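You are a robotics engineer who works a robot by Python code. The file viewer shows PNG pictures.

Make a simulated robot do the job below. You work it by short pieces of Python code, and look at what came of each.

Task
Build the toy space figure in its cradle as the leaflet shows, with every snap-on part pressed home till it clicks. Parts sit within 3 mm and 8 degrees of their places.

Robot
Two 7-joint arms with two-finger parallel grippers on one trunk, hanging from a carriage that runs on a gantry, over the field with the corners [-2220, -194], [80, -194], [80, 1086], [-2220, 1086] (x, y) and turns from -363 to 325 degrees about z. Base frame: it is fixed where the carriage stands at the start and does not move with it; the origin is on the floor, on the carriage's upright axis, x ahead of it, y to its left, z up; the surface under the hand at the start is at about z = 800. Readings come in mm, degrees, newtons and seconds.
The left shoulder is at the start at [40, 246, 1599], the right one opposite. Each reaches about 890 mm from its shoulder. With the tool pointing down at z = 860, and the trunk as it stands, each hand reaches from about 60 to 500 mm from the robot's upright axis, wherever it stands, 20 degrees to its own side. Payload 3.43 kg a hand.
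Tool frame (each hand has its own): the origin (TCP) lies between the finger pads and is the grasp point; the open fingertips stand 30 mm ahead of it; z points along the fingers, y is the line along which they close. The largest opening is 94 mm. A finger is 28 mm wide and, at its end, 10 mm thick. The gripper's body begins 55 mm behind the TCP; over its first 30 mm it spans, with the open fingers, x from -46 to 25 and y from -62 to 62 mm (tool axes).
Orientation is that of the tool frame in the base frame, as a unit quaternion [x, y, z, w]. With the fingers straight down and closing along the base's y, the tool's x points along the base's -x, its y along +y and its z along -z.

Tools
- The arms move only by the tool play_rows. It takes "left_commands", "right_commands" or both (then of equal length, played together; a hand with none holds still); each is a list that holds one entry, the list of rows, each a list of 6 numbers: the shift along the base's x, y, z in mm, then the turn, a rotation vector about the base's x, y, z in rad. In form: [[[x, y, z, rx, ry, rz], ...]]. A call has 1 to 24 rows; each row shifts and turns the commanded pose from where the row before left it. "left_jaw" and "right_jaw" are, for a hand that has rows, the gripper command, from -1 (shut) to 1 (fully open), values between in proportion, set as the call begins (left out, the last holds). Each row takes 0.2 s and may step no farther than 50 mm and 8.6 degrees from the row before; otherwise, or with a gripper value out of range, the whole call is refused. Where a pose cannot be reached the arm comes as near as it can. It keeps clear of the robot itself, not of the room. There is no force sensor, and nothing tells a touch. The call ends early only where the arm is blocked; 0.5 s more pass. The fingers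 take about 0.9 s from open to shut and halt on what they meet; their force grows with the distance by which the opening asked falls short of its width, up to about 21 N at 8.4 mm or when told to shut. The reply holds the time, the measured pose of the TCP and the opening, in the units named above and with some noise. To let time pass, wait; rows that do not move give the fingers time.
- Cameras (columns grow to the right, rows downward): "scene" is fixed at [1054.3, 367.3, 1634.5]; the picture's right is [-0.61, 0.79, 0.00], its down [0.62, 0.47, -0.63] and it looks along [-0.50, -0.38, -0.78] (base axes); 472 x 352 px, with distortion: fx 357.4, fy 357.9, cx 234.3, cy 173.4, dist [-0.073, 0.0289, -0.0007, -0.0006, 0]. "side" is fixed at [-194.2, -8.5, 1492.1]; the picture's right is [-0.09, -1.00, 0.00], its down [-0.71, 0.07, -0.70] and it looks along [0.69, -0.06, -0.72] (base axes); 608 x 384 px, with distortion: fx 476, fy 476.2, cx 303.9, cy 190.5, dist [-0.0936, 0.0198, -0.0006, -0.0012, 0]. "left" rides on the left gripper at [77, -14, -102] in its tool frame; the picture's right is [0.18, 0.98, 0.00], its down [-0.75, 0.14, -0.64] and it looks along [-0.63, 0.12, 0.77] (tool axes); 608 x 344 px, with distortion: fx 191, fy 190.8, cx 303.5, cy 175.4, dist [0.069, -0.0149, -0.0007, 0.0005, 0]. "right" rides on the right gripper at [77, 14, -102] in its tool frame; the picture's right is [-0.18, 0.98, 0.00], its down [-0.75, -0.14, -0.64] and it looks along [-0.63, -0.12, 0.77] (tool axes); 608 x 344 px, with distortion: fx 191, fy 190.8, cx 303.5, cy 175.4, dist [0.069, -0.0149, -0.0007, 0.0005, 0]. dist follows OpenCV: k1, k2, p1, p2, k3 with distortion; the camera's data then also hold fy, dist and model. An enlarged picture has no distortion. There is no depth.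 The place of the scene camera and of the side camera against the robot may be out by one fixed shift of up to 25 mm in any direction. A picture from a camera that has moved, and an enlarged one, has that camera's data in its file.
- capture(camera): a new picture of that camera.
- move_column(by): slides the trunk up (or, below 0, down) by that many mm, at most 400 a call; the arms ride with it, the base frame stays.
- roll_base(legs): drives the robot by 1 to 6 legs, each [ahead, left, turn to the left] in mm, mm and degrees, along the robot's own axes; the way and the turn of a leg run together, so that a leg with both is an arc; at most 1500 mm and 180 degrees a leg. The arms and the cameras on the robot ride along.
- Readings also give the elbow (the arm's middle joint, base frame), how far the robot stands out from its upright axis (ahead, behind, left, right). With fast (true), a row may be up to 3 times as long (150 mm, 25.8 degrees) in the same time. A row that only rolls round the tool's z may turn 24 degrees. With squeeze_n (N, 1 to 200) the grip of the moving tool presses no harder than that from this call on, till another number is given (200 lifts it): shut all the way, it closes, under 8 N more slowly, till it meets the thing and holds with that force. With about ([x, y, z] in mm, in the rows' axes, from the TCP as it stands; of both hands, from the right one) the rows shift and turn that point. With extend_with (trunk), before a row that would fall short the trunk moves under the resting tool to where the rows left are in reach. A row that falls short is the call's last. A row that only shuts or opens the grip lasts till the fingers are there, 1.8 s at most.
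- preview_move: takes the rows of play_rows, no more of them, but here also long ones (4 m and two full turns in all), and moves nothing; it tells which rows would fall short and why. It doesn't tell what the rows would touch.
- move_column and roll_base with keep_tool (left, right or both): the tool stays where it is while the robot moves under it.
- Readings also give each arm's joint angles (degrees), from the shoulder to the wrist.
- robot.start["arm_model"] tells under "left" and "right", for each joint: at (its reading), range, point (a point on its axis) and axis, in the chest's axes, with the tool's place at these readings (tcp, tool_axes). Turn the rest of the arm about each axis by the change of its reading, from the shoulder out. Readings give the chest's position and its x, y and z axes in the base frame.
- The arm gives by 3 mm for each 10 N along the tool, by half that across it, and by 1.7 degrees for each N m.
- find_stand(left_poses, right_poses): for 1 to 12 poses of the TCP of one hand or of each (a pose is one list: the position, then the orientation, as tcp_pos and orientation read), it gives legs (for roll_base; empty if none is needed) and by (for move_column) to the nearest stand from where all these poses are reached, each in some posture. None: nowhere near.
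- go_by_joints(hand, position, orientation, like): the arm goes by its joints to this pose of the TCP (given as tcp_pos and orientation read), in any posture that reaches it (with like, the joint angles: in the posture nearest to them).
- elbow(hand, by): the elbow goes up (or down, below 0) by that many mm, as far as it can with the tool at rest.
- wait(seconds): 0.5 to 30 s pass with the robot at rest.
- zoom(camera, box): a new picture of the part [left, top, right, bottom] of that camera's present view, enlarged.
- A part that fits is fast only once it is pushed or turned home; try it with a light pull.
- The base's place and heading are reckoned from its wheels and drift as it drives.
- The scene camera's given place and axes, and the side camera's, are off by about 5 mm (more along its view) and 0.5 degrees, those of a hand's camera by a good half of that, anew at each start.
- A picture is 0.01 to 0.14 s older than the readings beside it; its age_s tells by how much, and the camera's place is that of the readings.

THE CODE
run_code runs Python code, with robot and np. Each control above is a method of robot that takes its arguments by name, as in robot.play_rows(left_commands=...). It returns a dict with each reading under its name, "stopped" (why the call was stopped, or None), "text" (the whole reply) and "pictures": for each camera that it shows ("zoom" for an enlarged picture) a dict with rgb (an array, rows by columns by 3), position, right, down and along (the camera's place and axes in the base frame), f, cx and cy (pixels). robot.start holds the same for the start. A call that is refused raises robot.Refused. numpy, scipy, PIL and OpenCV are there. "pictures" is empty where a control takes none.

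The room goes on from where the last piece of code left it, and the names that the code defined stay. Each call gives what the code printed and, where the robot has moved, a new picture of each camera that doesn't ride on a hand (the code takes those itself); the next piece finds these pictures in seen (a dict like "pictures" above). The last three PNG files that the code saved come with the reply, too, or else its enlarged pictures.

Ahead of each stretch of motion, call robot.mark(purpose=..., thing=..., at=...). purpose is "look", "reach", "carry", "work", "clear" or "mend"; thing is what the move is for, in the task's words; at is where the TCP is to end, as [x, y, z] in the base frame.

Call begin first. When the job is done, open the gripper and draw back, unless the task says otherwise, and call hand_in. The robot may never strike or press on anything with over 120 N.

Request:
begin()

```text
The code runs in /workdir/runs/start0.
t: 0.0
left_tcp_pos: [458.5, 61.8, 1067.4]
left_orientation: [0.0, 1.0, 0.0, 0.0]
left_width: 94.1
left_joint angles: [10.2, -4.5, -22.7, 81.5, -3.1, -92.6, 26.2]
left_elbow: [130.4, 206.6, 1268.6]
right_tcp_pos: [454.5, -318.3, 1100.1]
right_orientation: [0.0, 1.0, 0.0, 0.0]
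right_width: 93.9
right_joint angles: [4.7, 0.9, 9.5, 94.4, 0.8, -99.2, -10.3]
right_elbow: [97.5, -256.6, 1265.1]
trunk travel left (down, up): [-752.0, 29.0]
robot x, y, heading: [-0.2, -0.9, 0.1]
stands out: [511.0, 94.0, 308.0, 380.0]
chest position: [-0.2, -1.0, 1598.3]
chest axes: [[1.0, 0.0, 0.0], [0.0, 1.0, 0.0], [0.0, 0.0, 1.0]]
at 0 s; pictures: scene, side
```

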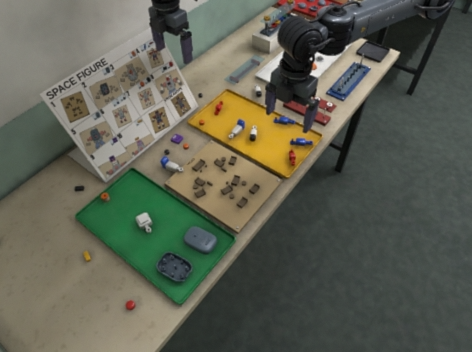

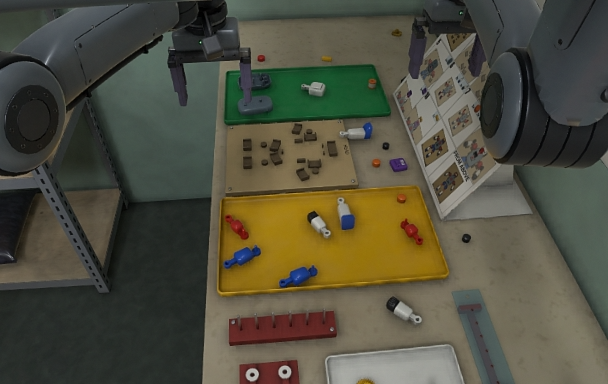

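```python
print(robot.start.keys())
from PIL import Image
def save(p,name):
    Image.fromarray(p['rgb']).save(name)
r=robot.zoom(camera="scene",box=[35,25,205,185])
print(r['text']); print(r['pictures']['zoom']['rgb'].shape)
save(r['pictures']['zoom'],'a.png')
r=robot.zoom(camera="side",box=[210,50,420,220])
save(r['pictures']['zoom'],'b.png')
r=robot.zoom(camera="side",box=[210,160,480,340])
save(r['pictures']['zoom'],'c.png')
print(robot.start['arm_model'])
```

```text
dict_keys(['stopped', 'text', 't', 'left_tcp_pos', 'left_orientation', 'left_width', 'left_joint angles', 'left_elbow', 'right_tcp_pos', 'right_orientation', 'right_width', 'right_joint angles', 'right_elbow', 'trunk travel left (down, up)', 'robot x, y, heading', 'stands out', 'chest position', 'chest axes', 'pictures', 'arm_model'])
2.14 times; it has an f, cx and cy of its own
(351, 472, 3)
{'left': {'at': [10.17, -4.46, -22.73, 81.46, -3.08, -92.56, 26.22], 'range': [[-66.0, 170.0], [-23.0, 147.0], [-147.0, 147.0], [2.0, 144.0], [-84.0, 84.0], [-115.0, 115.0], [-172.0, 172.0]], 'point': [[40.0, 173.2, 0.0], [40.0, 246.2, 0.0], [57.9, 238.3, -99.7], [127.9, 207.8, -326.4], [389.1, 96.1, -345.0], [459.2, 61.6, -341.5], [459.2, 61.6, -396.5]], 'axis': [[0.0, -1.0, 0.0], [0.9843, 0.0, 0.1766], [-0.176, 0.0778, 0.9813], [-0.393, -0.9195, 0.0024], [-0.0401, 0.0198, 0.999], [-0.4418, -0.8971, 0.0], [0.0, 0.0, 1.0]], 'slides': [False, False, False, False, False, False, False], 'tcp': [459.2, 61.6, -531.5], 'tool_axes': [[-1.0, 0.0001, 0.0], [0.0001, 1.0, 0.0], [0.0, 0.0, -1.0]]}, 'right': {'at': [4.71, 0.92, 9.48, 94.43, 0.82, -99.22, -10.33], 'range': [[-66.0, 170.0], [-23.0, 147.0], [-147.0, 147.0], [2.0, 144.0], [-84.0, 84.0], [-115.0, 115.0], [-172.0, 172.0]], 'point': [[40.0, -173.2, 0.0], [40.0, -246.2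, 0.0], [48.3, -247.8, -101.3], [98.5, -256.8, -335.0], [379.0, -303.8, -320.5], [454.9, -317.6, -308.0], [454.9, -317.6, -363.0]], 'axis': [[0.0, -1.0, 0.0], [-0.9966, 0.0, -0.0821], [0.082, -0.0161, -0.9965], [-0.1655, -0.9862, 0.0023], [0.1577, -0.0287, -0.9871], [-0.1794, -0.9838, 0.0], [0.0, 0.0, -1.0]], 'slides': [False, False, False, False, False, False, False], 'tcp': [454.9, -317.6, -498.0], 'tool_axes': [[-1.0, 0.0001, 0.0], [0.0001, 1.0, 0.0], [0.0, 0.0, -1.0]]}}
at 0 s; pictures: a.png, b.png, c.png
```

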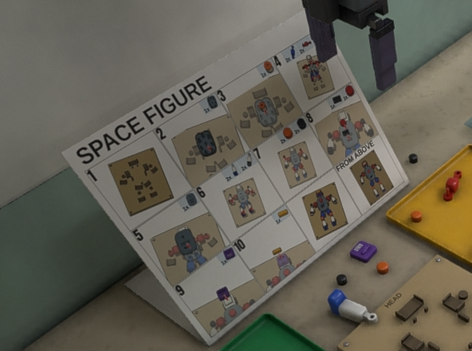

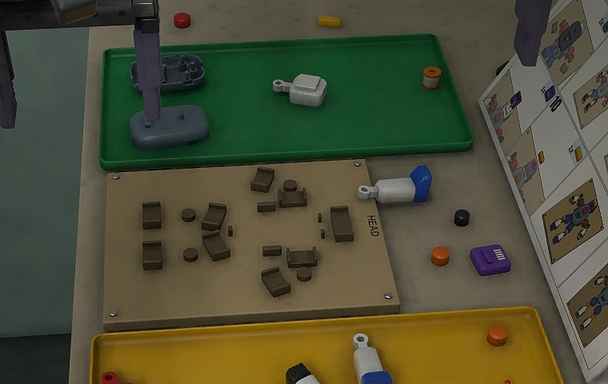

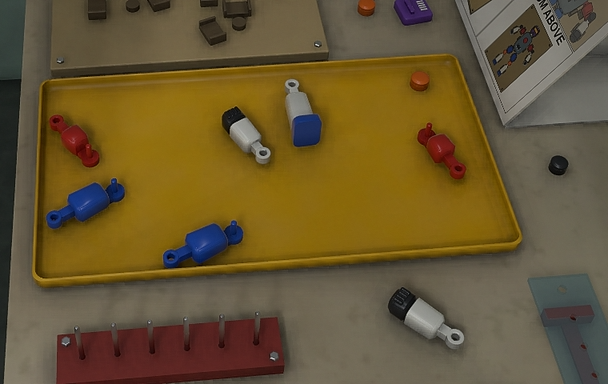

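```python
import cv2
def zm(cam,box,name=None,scale=1):
    r=robot.zoom(camera=cam,box=box)
    p=r['pictures']['zoom']
    if name:
        im=Image.fromarray(p['rgb'])
        if scale!=1: im=im.resize((int(im.width*scale),int(im.height*scale)),Image.LANCZOS)
        im.save(name)
    return p
zm("scene",[50,70,128,128],'a.png',2)
zm("scene",[100,45,178,103],'b.png',2)
zm("scene",[120,70,198,128],'c.png',2)
```

```text
at 0 s; pictures: a.png, b.png, c.png
```

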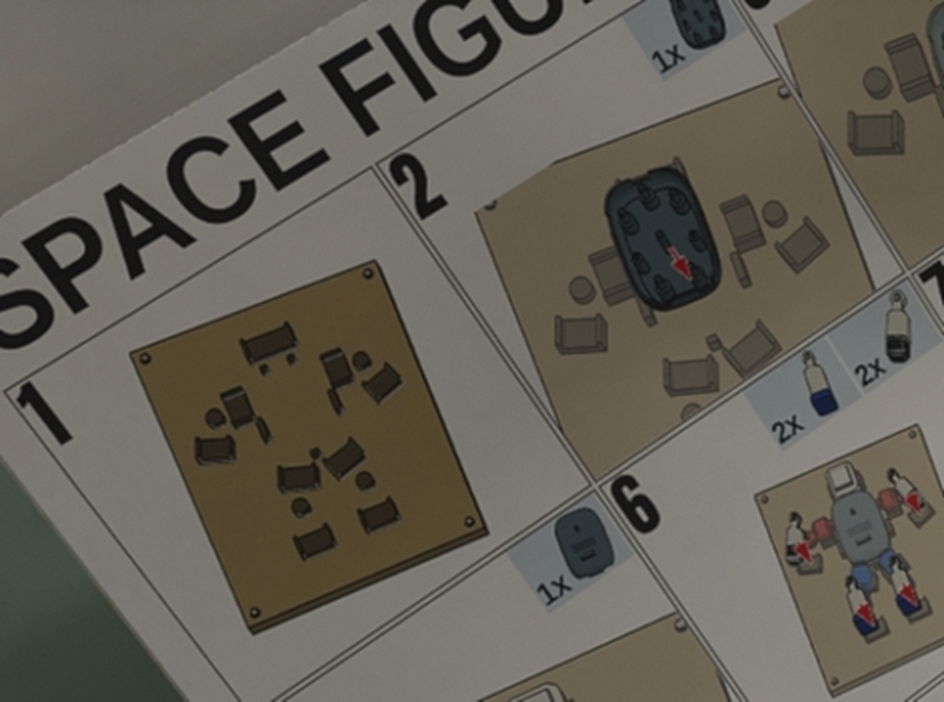

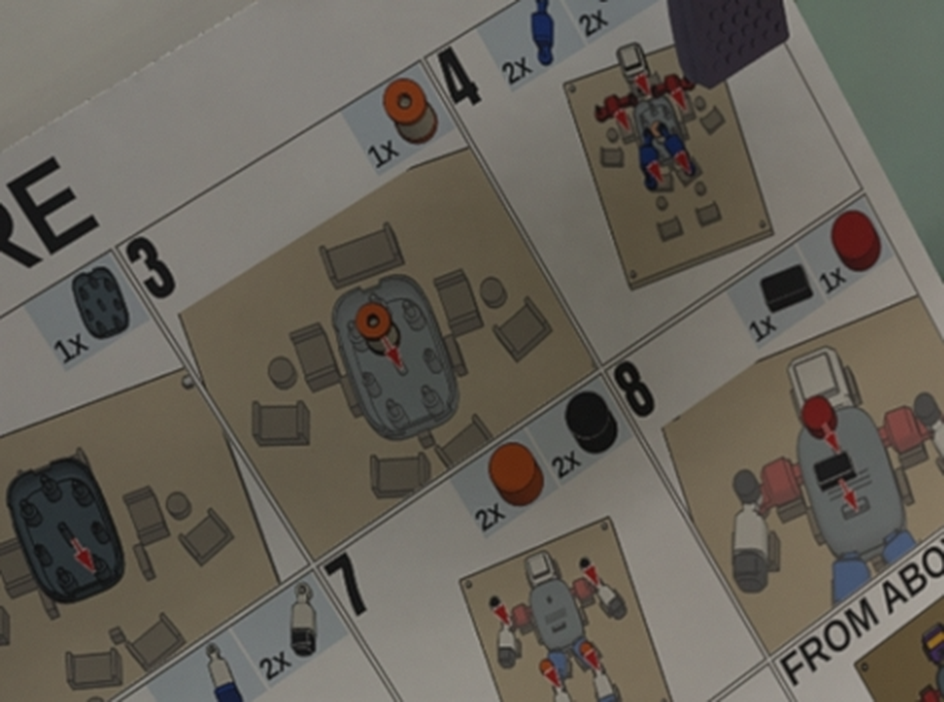

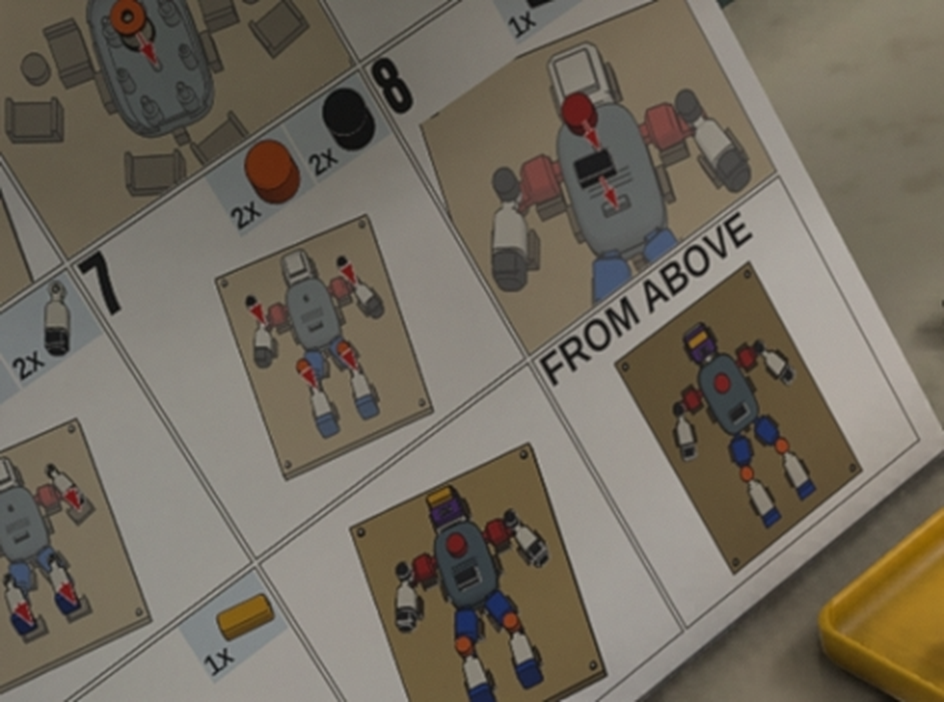

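```python
zm("scene",[65,105,143,163],'a.png',2)
zm("scene",[80,130,158,188],'b.png',2)
zm("scene",[125,85,203,143],'c.png',2)
```

```text
at 0 s; pictures: a.png, b.png, c.png
```

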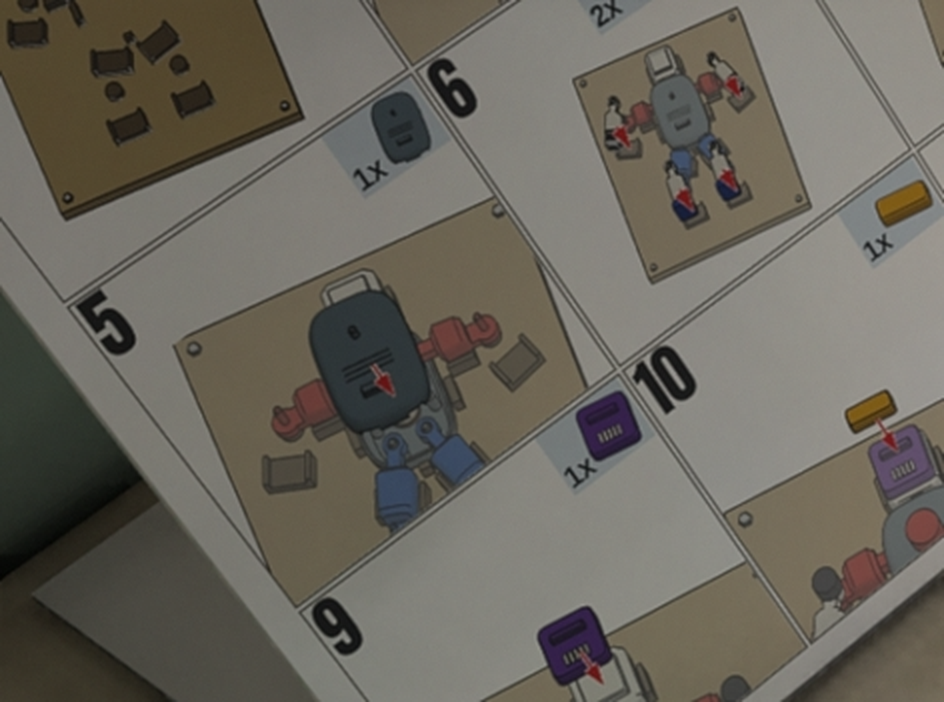

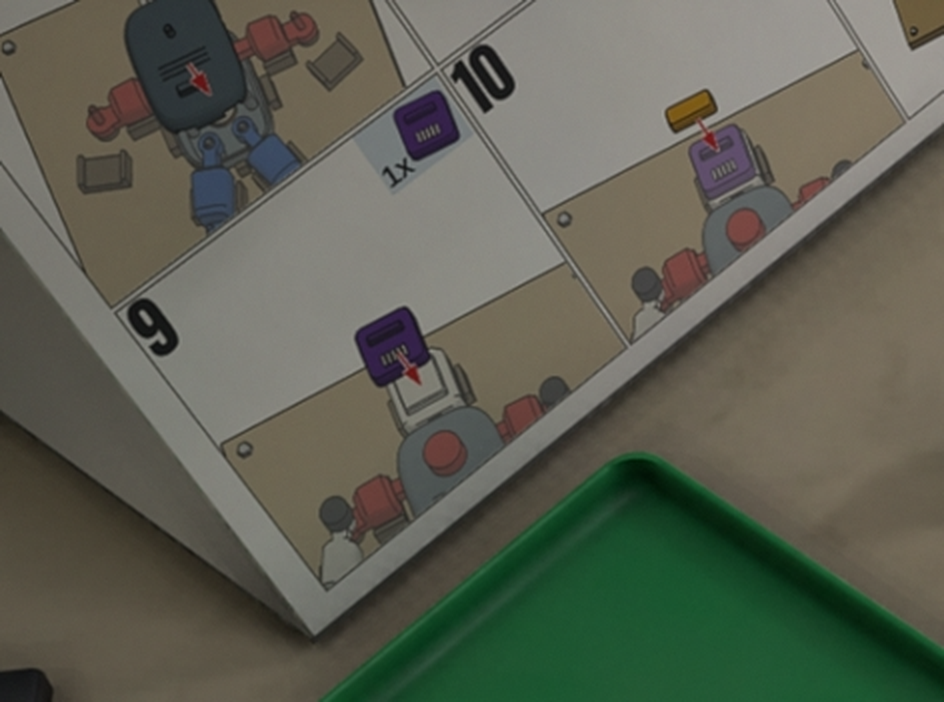

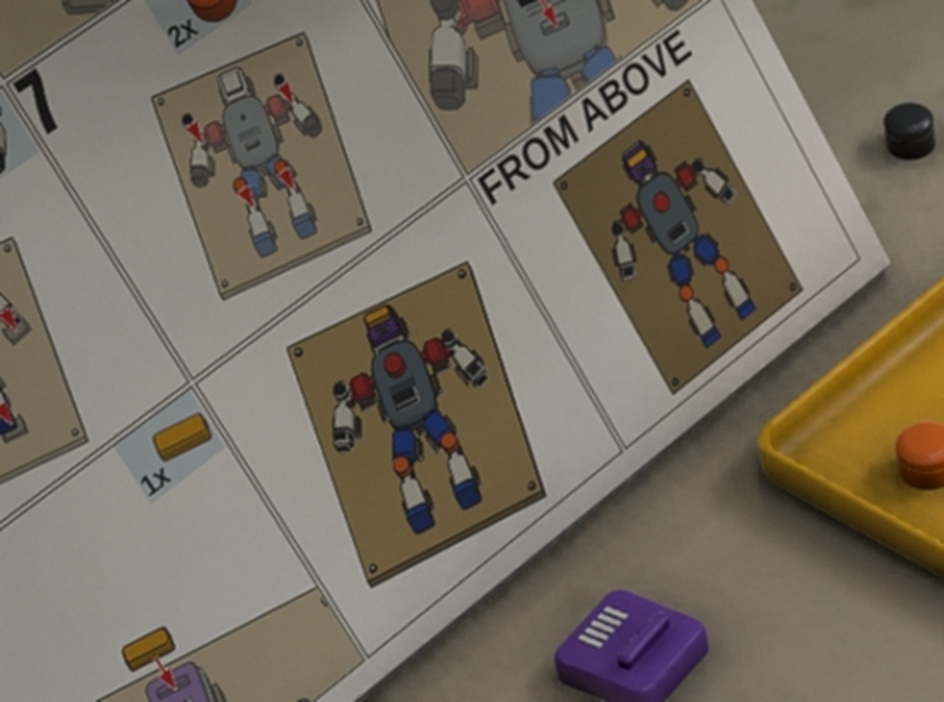

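```python
r=robot.capture(camera="left"); pl=r['pictures']['left']; save(pl,'a.png')
r=robot.capture(camera="right"); pr=r['pictures']['right']; save(pr,'b.png')
for p in (pl,pr): print({k:v for k,v in p.items() if k!='rgb'})
zm("scene",[130,30,208,88],'c.png',2)
for k,p in robot.start['pictures'].items(): print(k,{k:v for k,v in p.items() if k!='rgb'})
```

```text
{'position': array([ 381.5,   47.6, 1168.5]), 'right': array([-1.833e-01,  9.830e-01, -8.000e-04]), 'down': array([0.7536, 0.141 , 0.642 ]), 'along': array([ 0.6312,  0.117 , -0.7667]), 'f': 191.0, 'cx': 303.5, 'cy': 175.4, 'fy': 190.8, 'dist': array([ 0.069 , -0.0149, -0.0007,  0.0005,  0.    ]), 'model': 'radial', 'age_s': 0.045}
{'position': array([ 377.9, -302.6, 1202.2]), 'right': array([ 0.1838,  0.983 , -0.0027]), 'down': array([ 0.7544, -0.1393,  0.6415]), 'along': array([ 0.6302, -0.1198, -0.7671]), 'f': 191.0, 'cx': 303.5, 'cy': 175.4, 'fy': 190.8, 'dist': array([ 0.069 , -0.0149, -0.0007,  0.0005,  0.    ]), 'model': 'radial', 'age_s': 0.045}
scene {'position': array([1054.3,  367.3, 1634.5]), 'right': array([-0.6089,  0.7932,  0.    ]), 'down': array([ 0.6187,  0.475 , -0.6257]), 'along': array([-0.4964, -0.381 , -0.78  ]), 'f': 357.4, 'cx': 234.3, 'cy': 173.4, 'fy': 357.9, 'dist': array([-0.073 ,  0.0289, -0.0007, -0.0006,  0.    ]), 'model': 'radial', 'age_s': 0.029}
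right {'position': array([ 377.9, -302.6, 1202.2]), 'right': array([ 0.1838,  0.983 , -0.0027]), 'down': array([ 0.7544, -0.1393,  0.6415]), 'along': array([ 0.6302, -0.1198, -0.7671]), 'f': 191.0, 'cx': 303.5, 'cy': 175.4, 'fy': 190.8, 'dist': array([ 0.069 , -0.0149, -0.0007,  0.0005,  0.    ]), 'model': 'radial', 'age_s': 0.045}
left {'position': array([ 381.5,   47.6, 1168.5]), 'right': array([-1.833e-01,  9.830e-01, -8.000e-04]), 'down': array([0.7536, 0.141 , 0.642 ]), 'along': array([ 0.6312,  0.117 , -0.7667]), 'f': 191.0, 'cx': 303.5, 'cy': 175.4, 'fy': 190.8, 'dist': array([ 0.069 , -0.0149, -0.0007,  0.0005,  0.    ]), 'model': 'radial', 'age_s': 0.045}
side {'position': array([-194.2,   -8.5, 1492.1]), 'right': array([-0.0924, -0.9957,  0.    ]), 'down': array([-0.7147,  0.0663, -0.6963]), 'along': array([ 0.6933, -0.0643, -0.7178]), 'f': 476.0, 'cx': 303.9, 'cy': 190.5, 'fy': 476.2, 'dist': array([-0.0936,  0.0198, -0.0006, -0.0012,  0.    ]), 'model': 'radial', 'age_s': 0.038}
at 0 s; pictures: a.png, b.png, c.png
```

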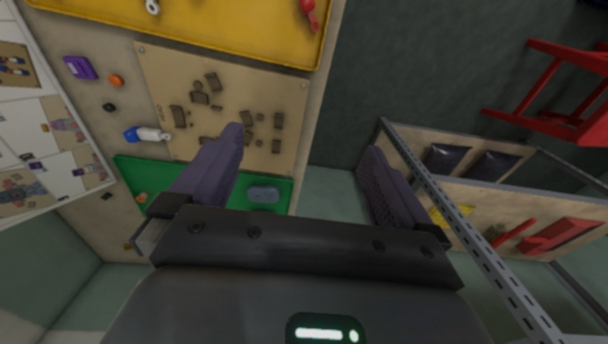

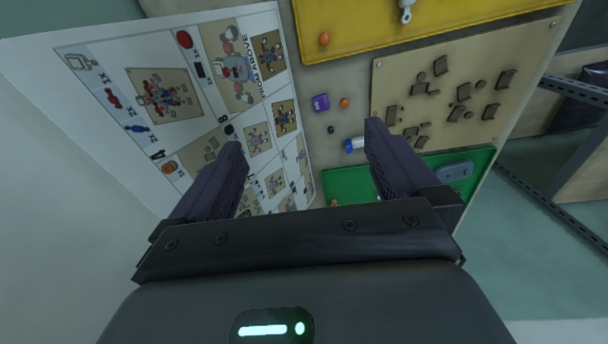

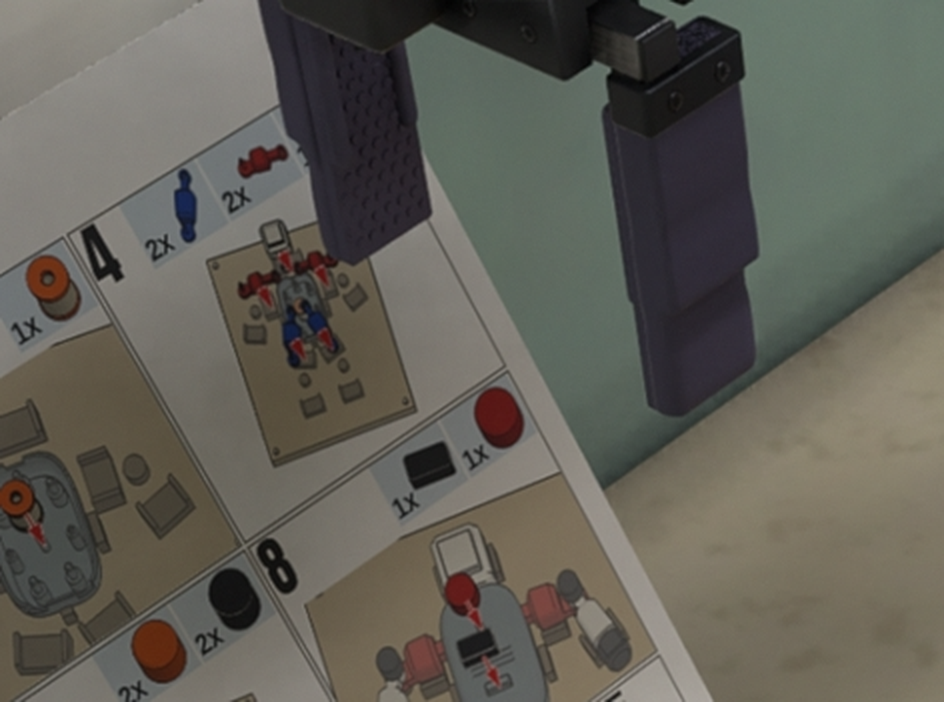

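```python
def zr(cam,box,name,scale=2,rot=0):
    p=zm(cam,box)
    im=Image.fromarray(p['rgb'])
    im=im.resize((int(im.width*scale),int(im.height*scale)),Image.LANCZOS)
    if rot: im=im.rotate(rot,expand=True)
    im.save(name); return p
zr("right",[50,40,220,150],'a.png',2,-90)
zr("right",[170,10,290,120],'b.png',2,-90)
zr("right",[220,20,320,90],'c.png',2,-90)
```

```text
at 0 s; pictures: a.png, b.png, c.png
```

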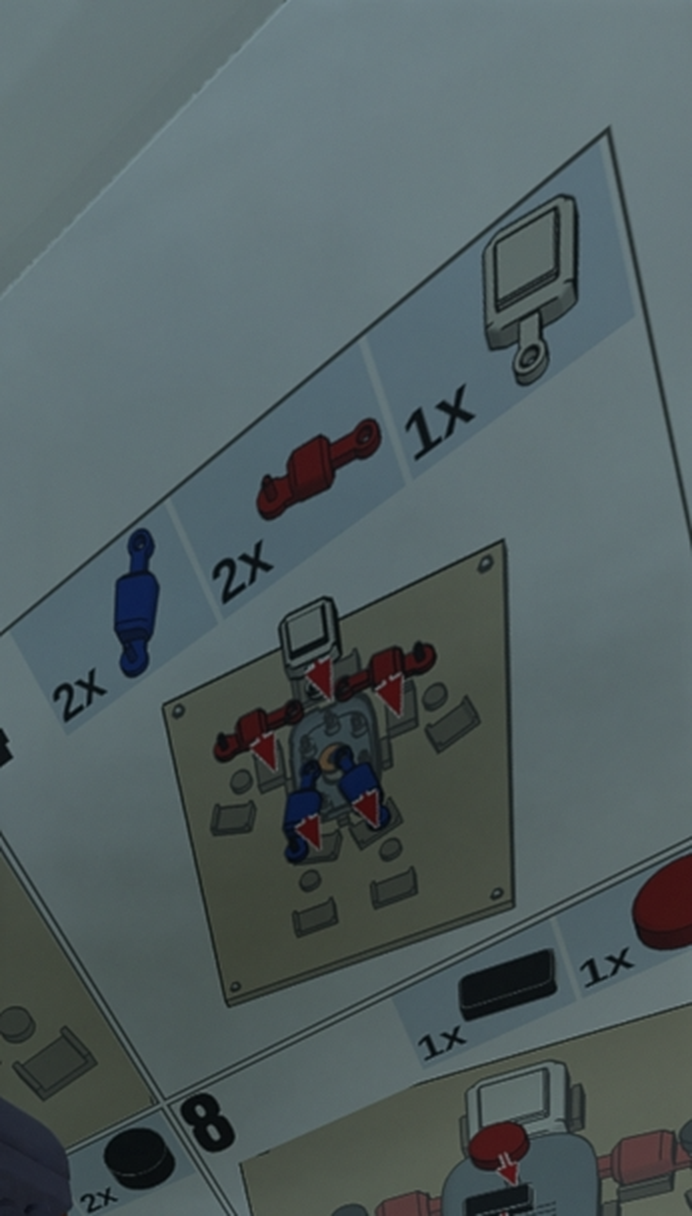

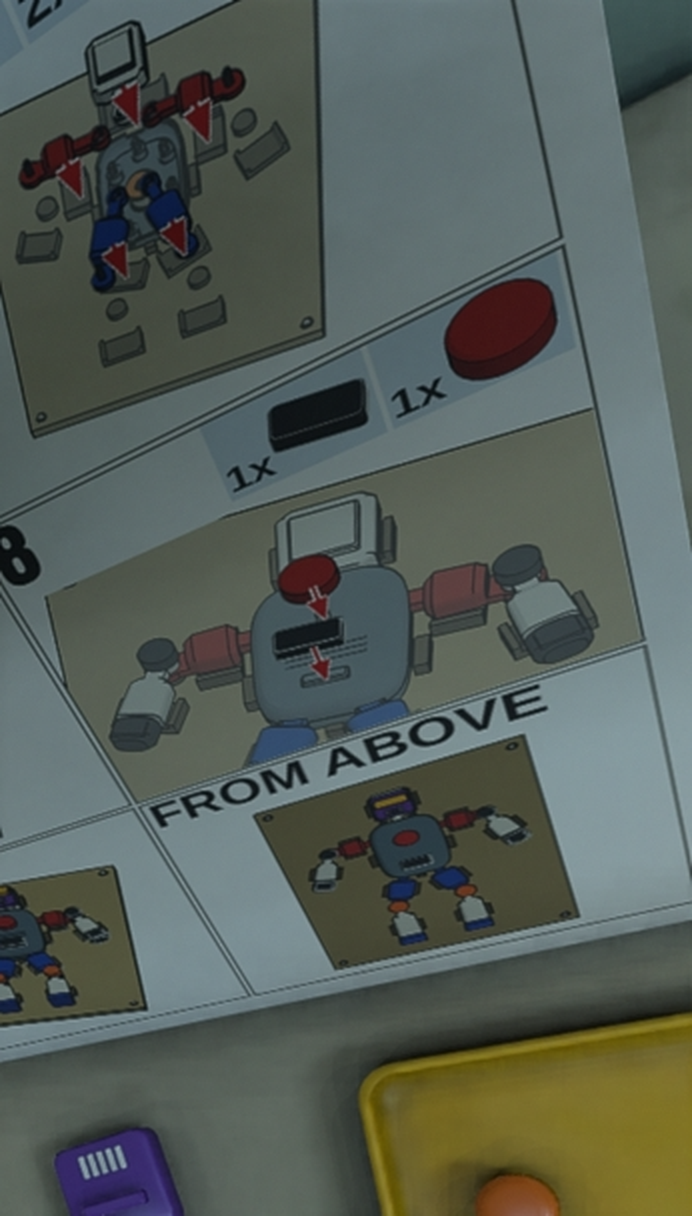

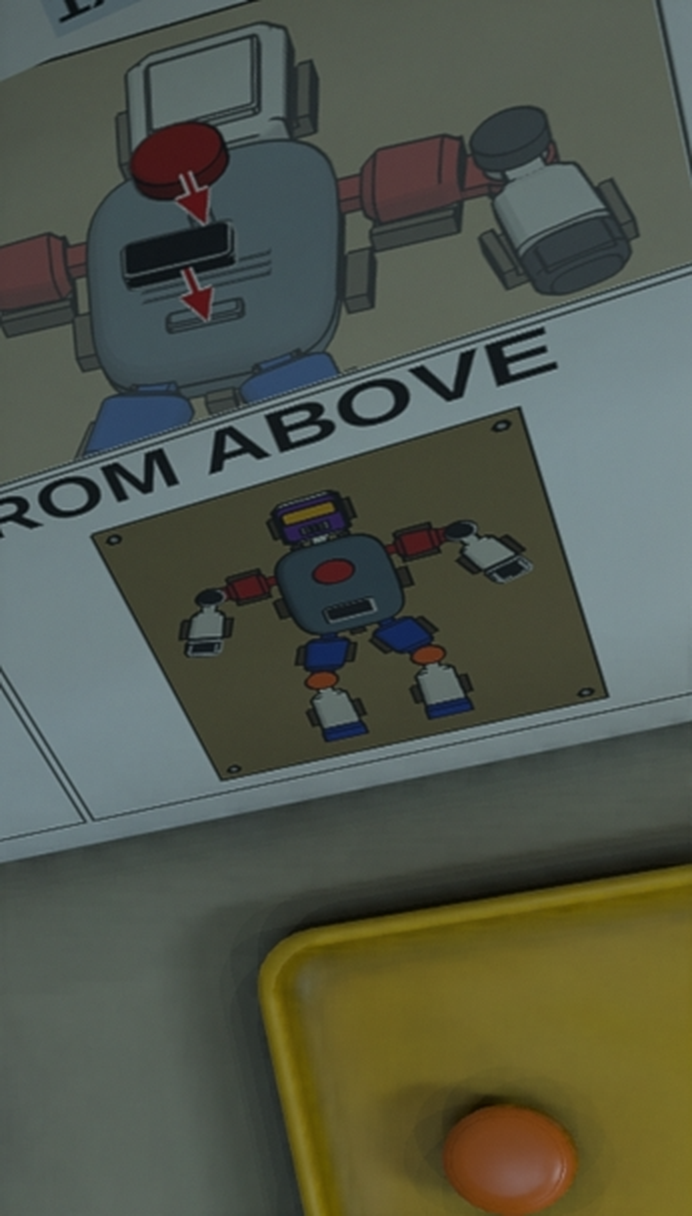

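```python
import pickle, os
def camR(p): return np.array([p['right'],p['down'],p['along']],float)
def proj(p,X):
    X=np.asarray(X,float); Y=(X-np.asarray(p['position']))@camR(p).T
    x=Y[...,0]/Y[...,2]; y=Y[...,1]/Y[...,2]
    d=p.get('dist')
    if d is not None:
        k1,k2,p1,p2,k3=d; r2=x*x+y*y; s=1+k1*r2+k2*r2**2+k3*r2**3
        x,y=x*s+2*p1*x*y+p2*(r2+2*x*x), y*s+p1*(r2+2*y*y)+2*p2*x*y
    return np.stack([p['f']*x+p['cx'],p.get('fy',p['f'])*y+p['cy']],-1)
def ray(p,u,v):
    x=(u-p['cx'])/p['f']; y=(v-p['cy'])/p.get('fy',p['f'])
    d=p.get('dist')
    if d is not None:
        k1,k2,p1,p2,k3=d; x0,y0=x,y
        for _ in range(30):
            r2=x*x+y*y; s=1+k1*r2+k2*r2**2+k3*r2**3
            x=(x0-(2*p1*x*y+p2*(r2+2*x*x)))/s; y=(y0-(p1*(r2+2*y*y)+2*p2*x*y))/s
    r=np.array([x,y,1.])@camR(p); return r/np.linalg.norm(r)
def hit(p,u,v,z):
    r=ray(p,u,v); o=np.asarray(p['position'],float); return o+r*(z-o[2])/r[2]
def tri(obs):
    A=np.zeros((3,3)); b=np.zeros(3)
    for p,u,v in obs:
        r=ray(p,u,v); M=np.eye(3)-np.outer(r,r); A+=M; b+=M@np.asarray(p['position'])
    X=np.linalg.solve(A,b)
    return X,[float(np.linalg.norm(np.cross(X-p['position'],ray(p,u,v)))) for p,u,v in obs]
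def info(p): return {k:v for k,v in p.items() if k!='rgb'}
p=zm("side",[210,50,311,114]); print(info(p))
p=zm("scene",[200,150,278,208]); print(info(p))
p=zm("left",[200,150,301,207]); print(info(p))
S=robot.start['pictures']
for n,(u,v) in dict(bl=(228,192),br=(358,186),tl=(226,125),tr=(343,120)).items(): print(n,hit(S['side'],u,v,808))
for n,(u,v) in dict(a=(165,184),b=(238,232),c=(281,180),d=(213,141)).items(): print(n,hit(S['scene'],u,v,808))
```

```text
{'position': array([-194.2,   -8.5, 1492.1]), 'right': array([-0.0924, -0.9957,  0.    ]), 'down': array([-0.7147,  0.0663, -0.6963]), 'along': array([ 0.6933, -0.0643, -0.7178]), 'f': 2799.8, 'cx': 561.6, 'cy': 834.6, 'age_s': 0.038}
{'position': array([1054.3,  367.3, 1634.5]), 'right': array([-0.6089,  0.7932,  0.    ]), 'down': array([ 0.6187,  0.475 , -0.6257]), 'along': array([-0.4964, -0.381 , -0.78  ]), 'f': 2158.4, 'cx': 207.2, 'cy': 141.2, 'age_s': 0.029}
{'position': array([ 381.5,   47.6, 1168.5]), 'right': array([-1.833e-01,  9.830e-01, -8.000e-04]), 'down': array([0.7536, 0.141 , 0.642 ]), 'along': array([ 0.6312,  0.117 , -0.7667]), 'f': 1159.4, 'cx': 620.2, 'cy': 153.8, 'age_s': 0.045}
bl [476.39399404  81.72938728 808.        ]
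br [ 469.05003718 -179.98002268  808.        ]
tl [693.95050712  90.59135695 808.        ]
tr [ 687.32263537 -182.39155081  808.        ]
a [ 682.08010633 -171.97114328  808.        ]
b [678.64543632  91.26078585 808.        ]
c [464.72725555  87.03373157 808.        ]
d [ 464.54523738 -171.2528092   808.        ]
at 0 s; pictures: 017_zoom.png, 018_zoom.png, 019_zoom.png
```

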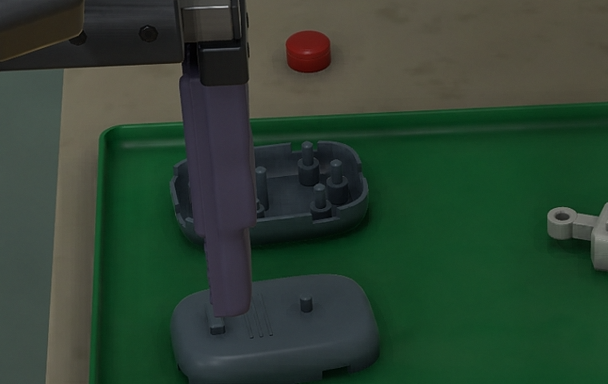

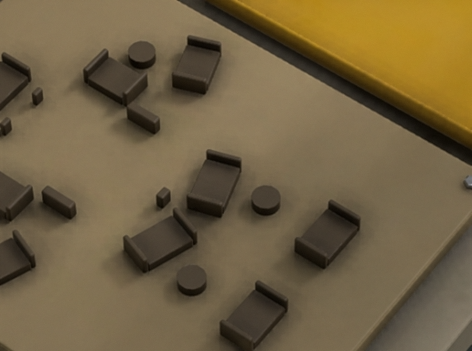

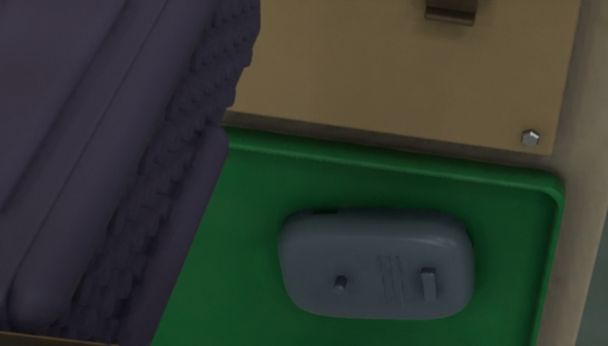

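```python
SZ={'scene':(472,352),'side':(608,384),'left':(608,344),'right':(608,344)}
import glob
def cleanzoom():
    for f in glob.glob('*_zoom.png'):
        try: os.remove(f)
        except: pass
def tiles(cam,box,zoomf=6):
    W,H=SZ[cam]; tw,th=W/zoomf,H/zoomf
    l,t,r,b=box; l=max(l,0);t=max(t,0);r=min(r,W);b=min(b,H)
    nx=max(1,int(np.ceil((r-l-tw)/(tw*0.88)))+1); ny=max(1,int(np.ceil((b-t-th)/(th*0.85)))+1)
    xs=np.linspace(l,r-tw,nx) if nx>1 else [(l+r-tw)/2]
    ys=np.linspace(t,b-th,ny) if ny>1 else [(t+b-th)/2]
    out=[]
    for y in ys:
        for x in xs:
            x=min(max(x,0),W-tw); y=min(max(y,0),H-th)
            out.append(zm(cam,[int(x),int(y),int(x)+int(np.ceil(tw)),int(y)+int(np.ceil(th))]))
    return out
def sample(ts,X):
    img=np.zeros(X.shape[:-1]+(3,),np.float32); wt=np.zeros(X.shape[:-1],np.float32)
    for p in ts:
        uv=proj(p,X).astype(np.float32); h,w=p['rgb'].shape[:2]
        m=np.clip(np.minimum(np.minimum(uv[...,0],w-1-uv[...,0]),np.minimum(uv[...,1],h-1-uv[...,1])),0,15)
        m=m*(((X-p['position'])@p['along'])>0)
        if m.max()<=0: continue
        s=cv2.remap(p['rgb'],uv[...,0],uv[...,1],cv2.INTER_CUBIC,borderMode=cv2.BORDER_REPLICATE).astype(np.float32)
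        img+=s*m[...,None]; wt+=m
    return (img/np.maximum(wt,1e-6)[...,None]).clip(0,255).astype(np.uint8)
def ortho(ts,xr,yr,z,res,grid=None,gain=1.0):
    # picture: up = +x, right = -y
    xs=np.arange(xr[1],xr[0],-res); ys=np.arange(yr[1],yr[0],-res)
    X=np.stack([xs[:,None]+0*ys[None,:],0*xs[:,None]+ys[None,:],np.full((len(xs),len(ys)),z,float)],-1)
    im=sample(ts,X)
    if gain!=1: im=(255*(im/255.)**(1/gain)).astype(np.uint8)
    im=np.ascontiguousarray(im)
    if grid:
        for x in np.arange(np.ceil(xr[0]/grid)*grid,xr[1],grid):
            v=int(round((xr[1]-x)/res)); cv2.line(im,(0,v),(8,v),(255,255,0),1); cv2.putText(im,str(int(x)),(10,v+4),0,0.4,(255,255,0),1)
            for y in np.arange(np.ceil(yr[0]/grid)*grid,yr[1],grid):
                u=int(round((yr[1]-y)/res)); cv2.drawMarker(im,(u,v),(0,255,255),cv2.MARKER_CROSS,5,1)
        for y in np.arange(np.ceil(yr[0]/grid)*grid,yr[1],grid):
            u=int(round((yr[1]-y)/res)); cv2.line(im,(u,0),(u,8),(255,255,0),1); cv2.putText(im,str(int(y)),(u-12,20),0,0.4,(255,255,0),1)
    return im
def sv(im,name): Image.fromarray(im).save(name)
import time
t0=time.time()
T_side=tiles('side',[200,20,500,345]); print(len(T_side),time.time()-t0)
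T_scene=tiles('scene',[55,70,345,325]); print(len(T_scene),time.time()-t0)
sv(ortho(T_side,[150,1100],[-420,140],802,0.8,50,1.3),'a.png')
sv(ortho(T_scene,[150,1100],[-420,140],802,0.8,50,1.3),'b.png')
```

```text
24 21.766383409500122
25 40.43170475959778
at 0 s; pictures: a.png, b.png
```

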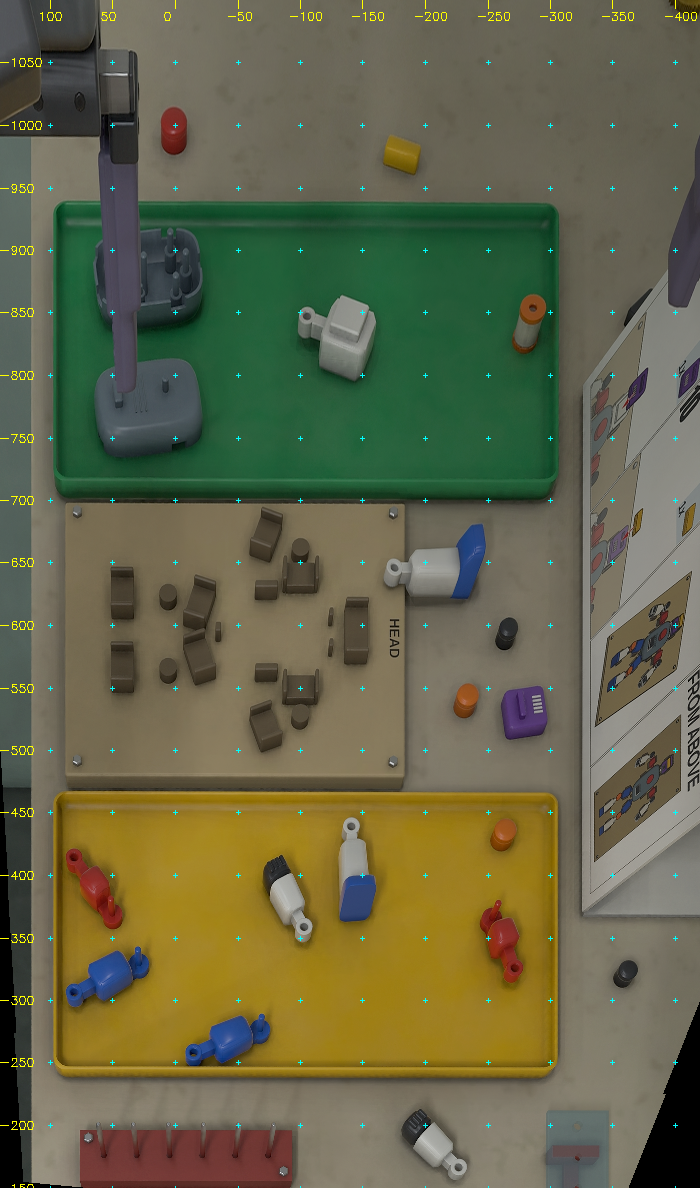

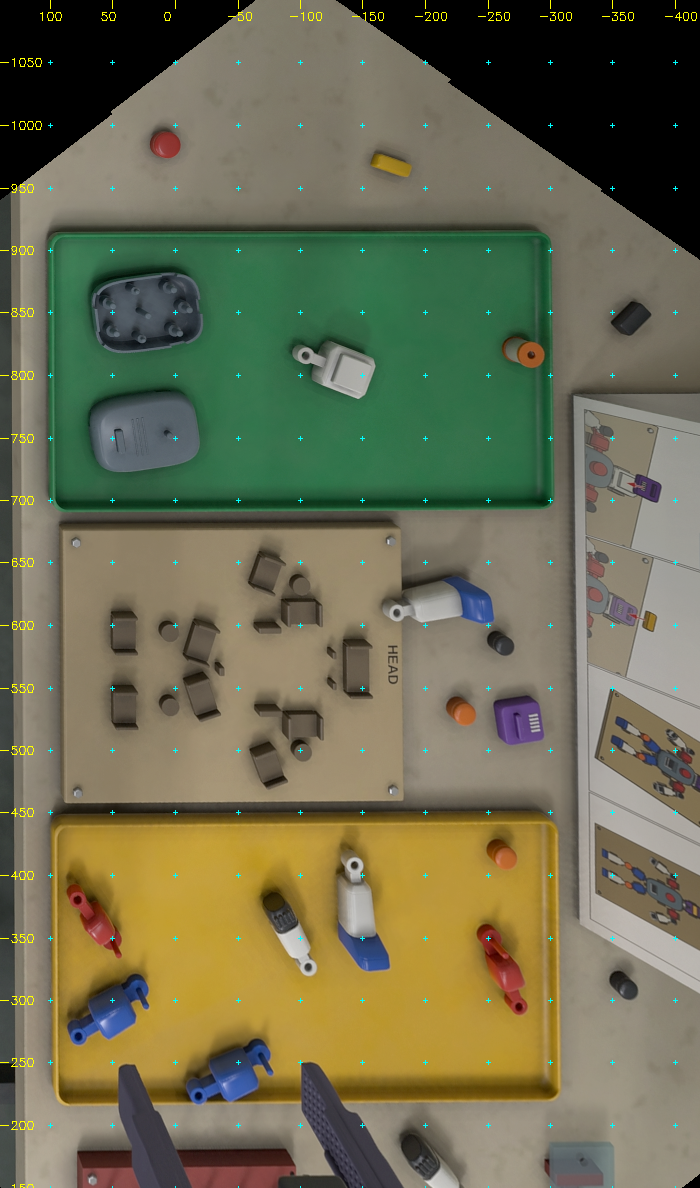

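```python
import datetime; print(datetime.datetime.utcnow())
T_left=tiles('left',[50,0,330,215]); T_right=tiles('right',[290,0,580,215])
sv(ortho(T_left,[380,950],[-330,130],808,0.5,50,1.3),'a.png')
sv(ortho(T_right,[380,950],[-330,130],808,0.5,50,1.3),'b.png')
pickle.dump(dict(side=T_side,scene=T_scene,left=T_left,right=T_right),open('T0.pkl','wb'))
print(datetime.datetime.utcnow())
```

```text
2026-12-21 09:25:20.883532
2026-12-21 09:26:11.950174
at 0 s; pictures: a.png, b.png
```

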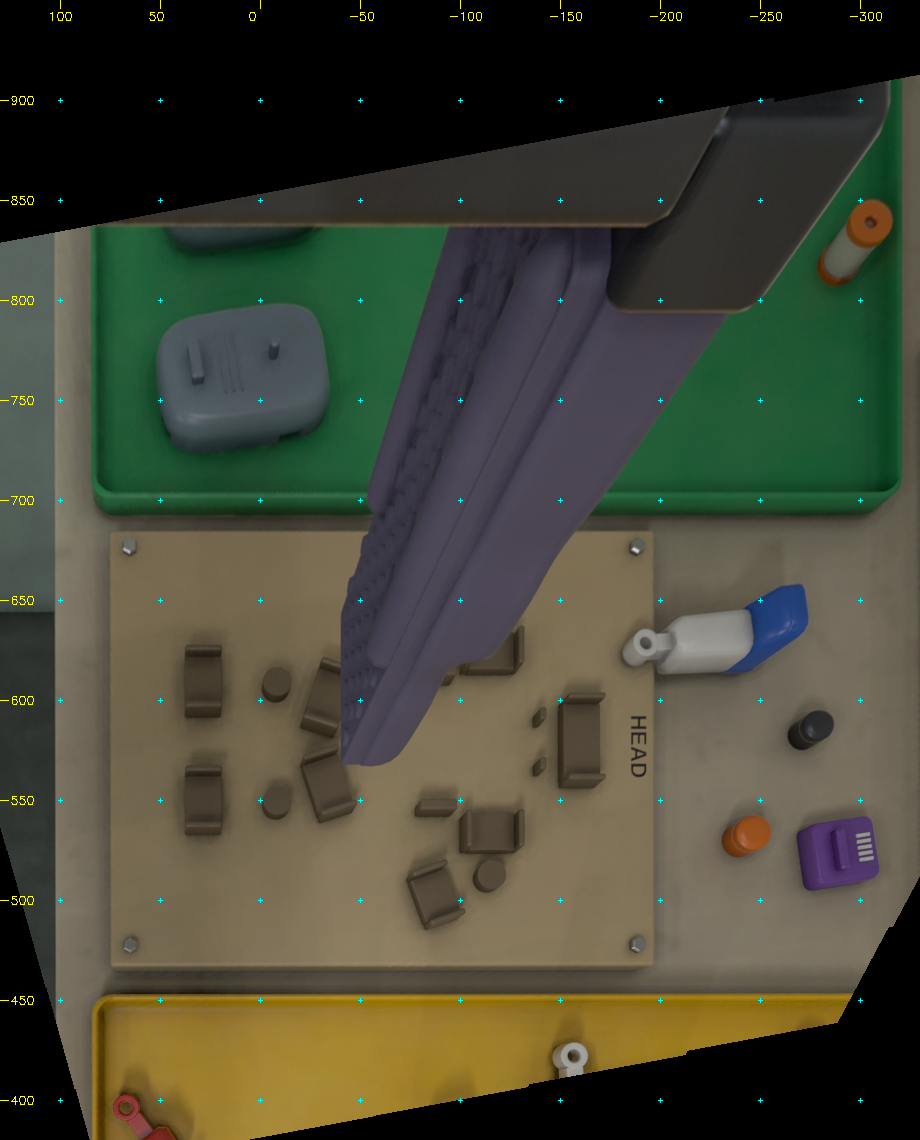

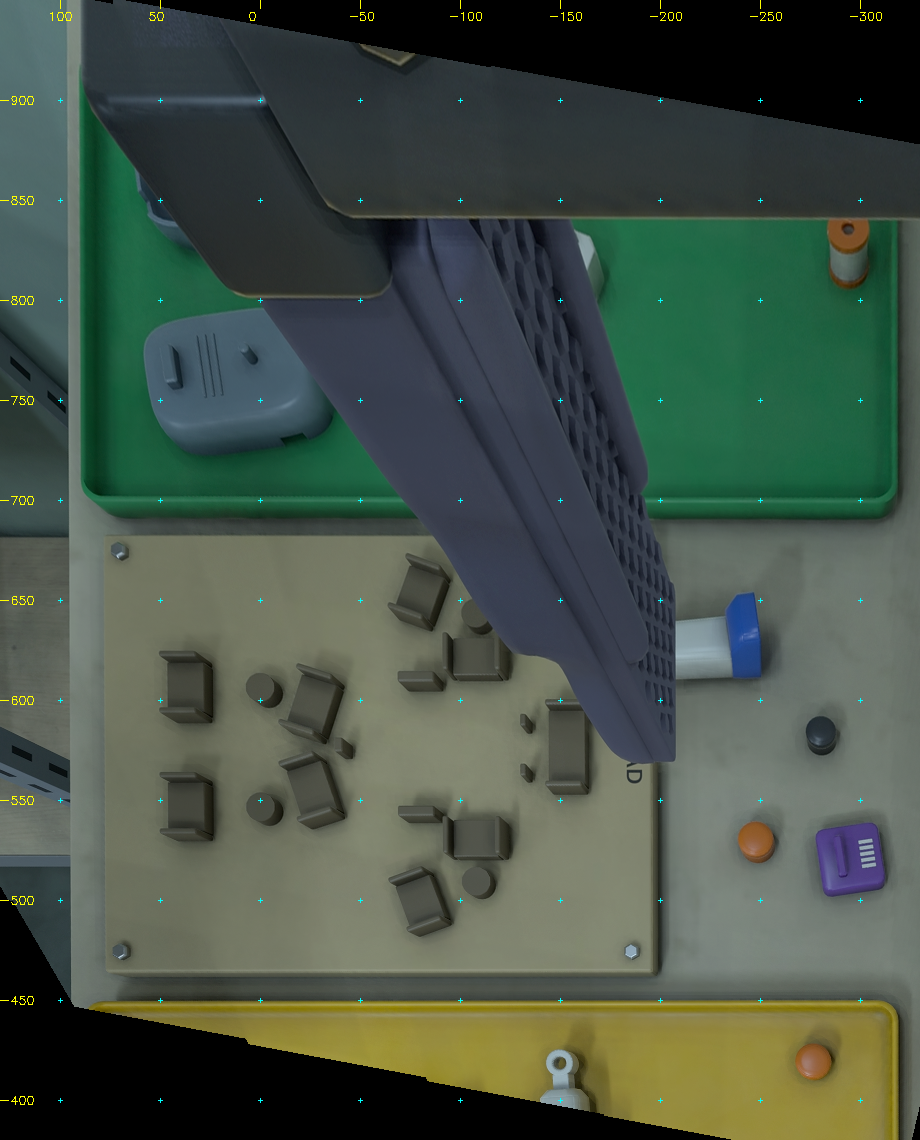

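```python
T0=dict(side=T_side,scene=T_scene,left=T_left,right=T_right)
def patch(ts,c,z,half=12,res=0.08,gain=1.5):
    im=ortho(ts,[c[0]-half,c[0]+half],[c[1]-half,c[1]+half],z,res,None,gain)
    return im
def ticks(im,step=50):
    im=im.copy()
    for u in range(0,im.shape[1],step):
        for v in range(0,im.shape[0],step):
            cv2.circle(im,(u,v),1,(0,255,255),-1)
    return im
guess={'side':(802,[(690,78.5),(689.5,-174),(492,78.5),(491,-174)]),
'scene':(802,[(666,79),(667.5,-172),(467,78),(468,-174)]),
'left':(808,[(677,66),(677,-188),(478,65),(478,-188.5)]),
'right':(808,[(675,70),(675,-186),(475,69.5),(474.5,-185.5)])}
rows=[]
for cam,(z,cs) in guess.items():
    rows.append(np.hstack([ticks(patch(T0[cam],c,z)[:300,:300]) for c in cs]))
sv(np.vstack(rows),'a.png')
```

```text
at 0 s; pictures: a.png
```

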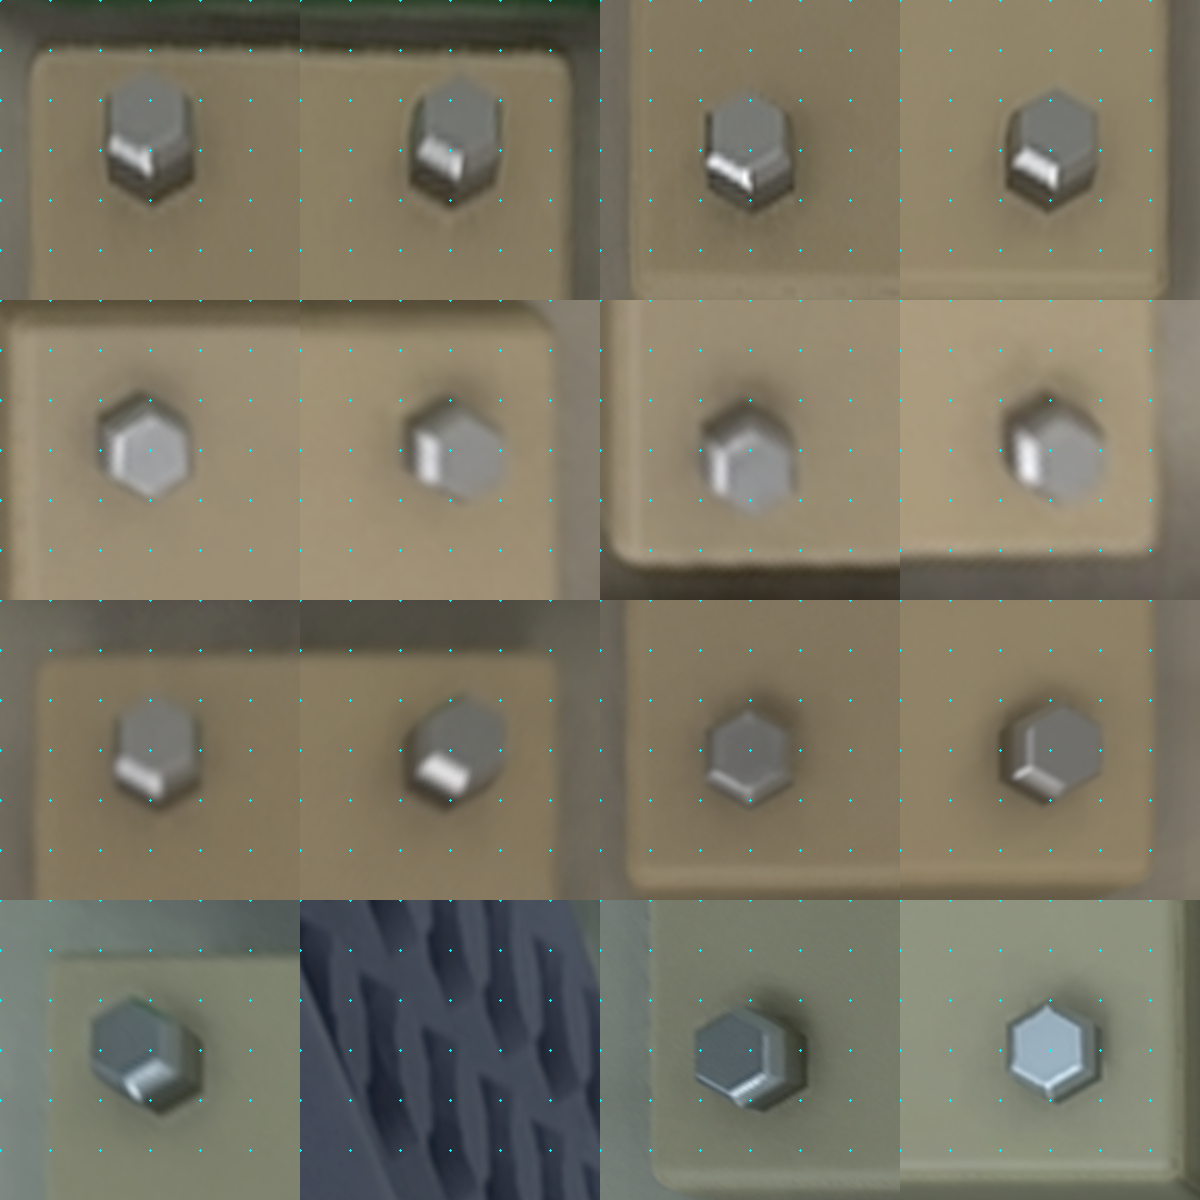

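```python
OBS=[]  # (view key, cam, nominal pose dict, ray in camera axes, point id)
def addobs(view,cam,p,X,pid):
    d=(np.asarray(X,float)-p['position'])@camR(p).T
    OBS.append(dict(view=view,cam=cam,pos=np.array(p['position'],float),R=camR(p),xy=d[:2]/d[2],pid=pid))
def pp(c,z,u,v,half=12,res=0.08): return np.array([c[0]+half-v*res,c[1]+half-u*res,z])
px={'side':[(148,110),(161,115),(148,129),(157,128)],'scene':[(153,157),(169,159),(157,176),(168,165)],
'left':[(158,133),(167,135),(149,150),(167,143)],'right':[(128,139),None,(129,151),(147,147)]}
for cam,(z,cs) in guess.items():
    for i,(c,q) in enumerate(zip(cs,px[cam])):
        if q: addobs('s0',cam,T0[cam][0],pp(c,z,*q),'screw%d'%i)
g2={'side':(802,[(854,-286),(423+15,-141),(792,8),(414,81),(535,-275+0)]),
'scene':(802,[(816,-285),(408,-143),(753,5),(386,81),(523,-282)]),
'left':(808,[(839,-305),(422,-157),(776,-7),(396,67),(526,-300)]),
'right':(808,[(835,-294),(418,-150),(775,7),(400,67),(523,-302)])}
rows=[]
for cam,(z,cs) in g2.items():
    rows.append(np.hstack([ticks(patch(T0[cam],c,z,15,0.1)[:300,:300]) for c in cs]))
sv(np.vstack(rows),'a.png')
```

```text
at 0 s; pictures: a.png
```

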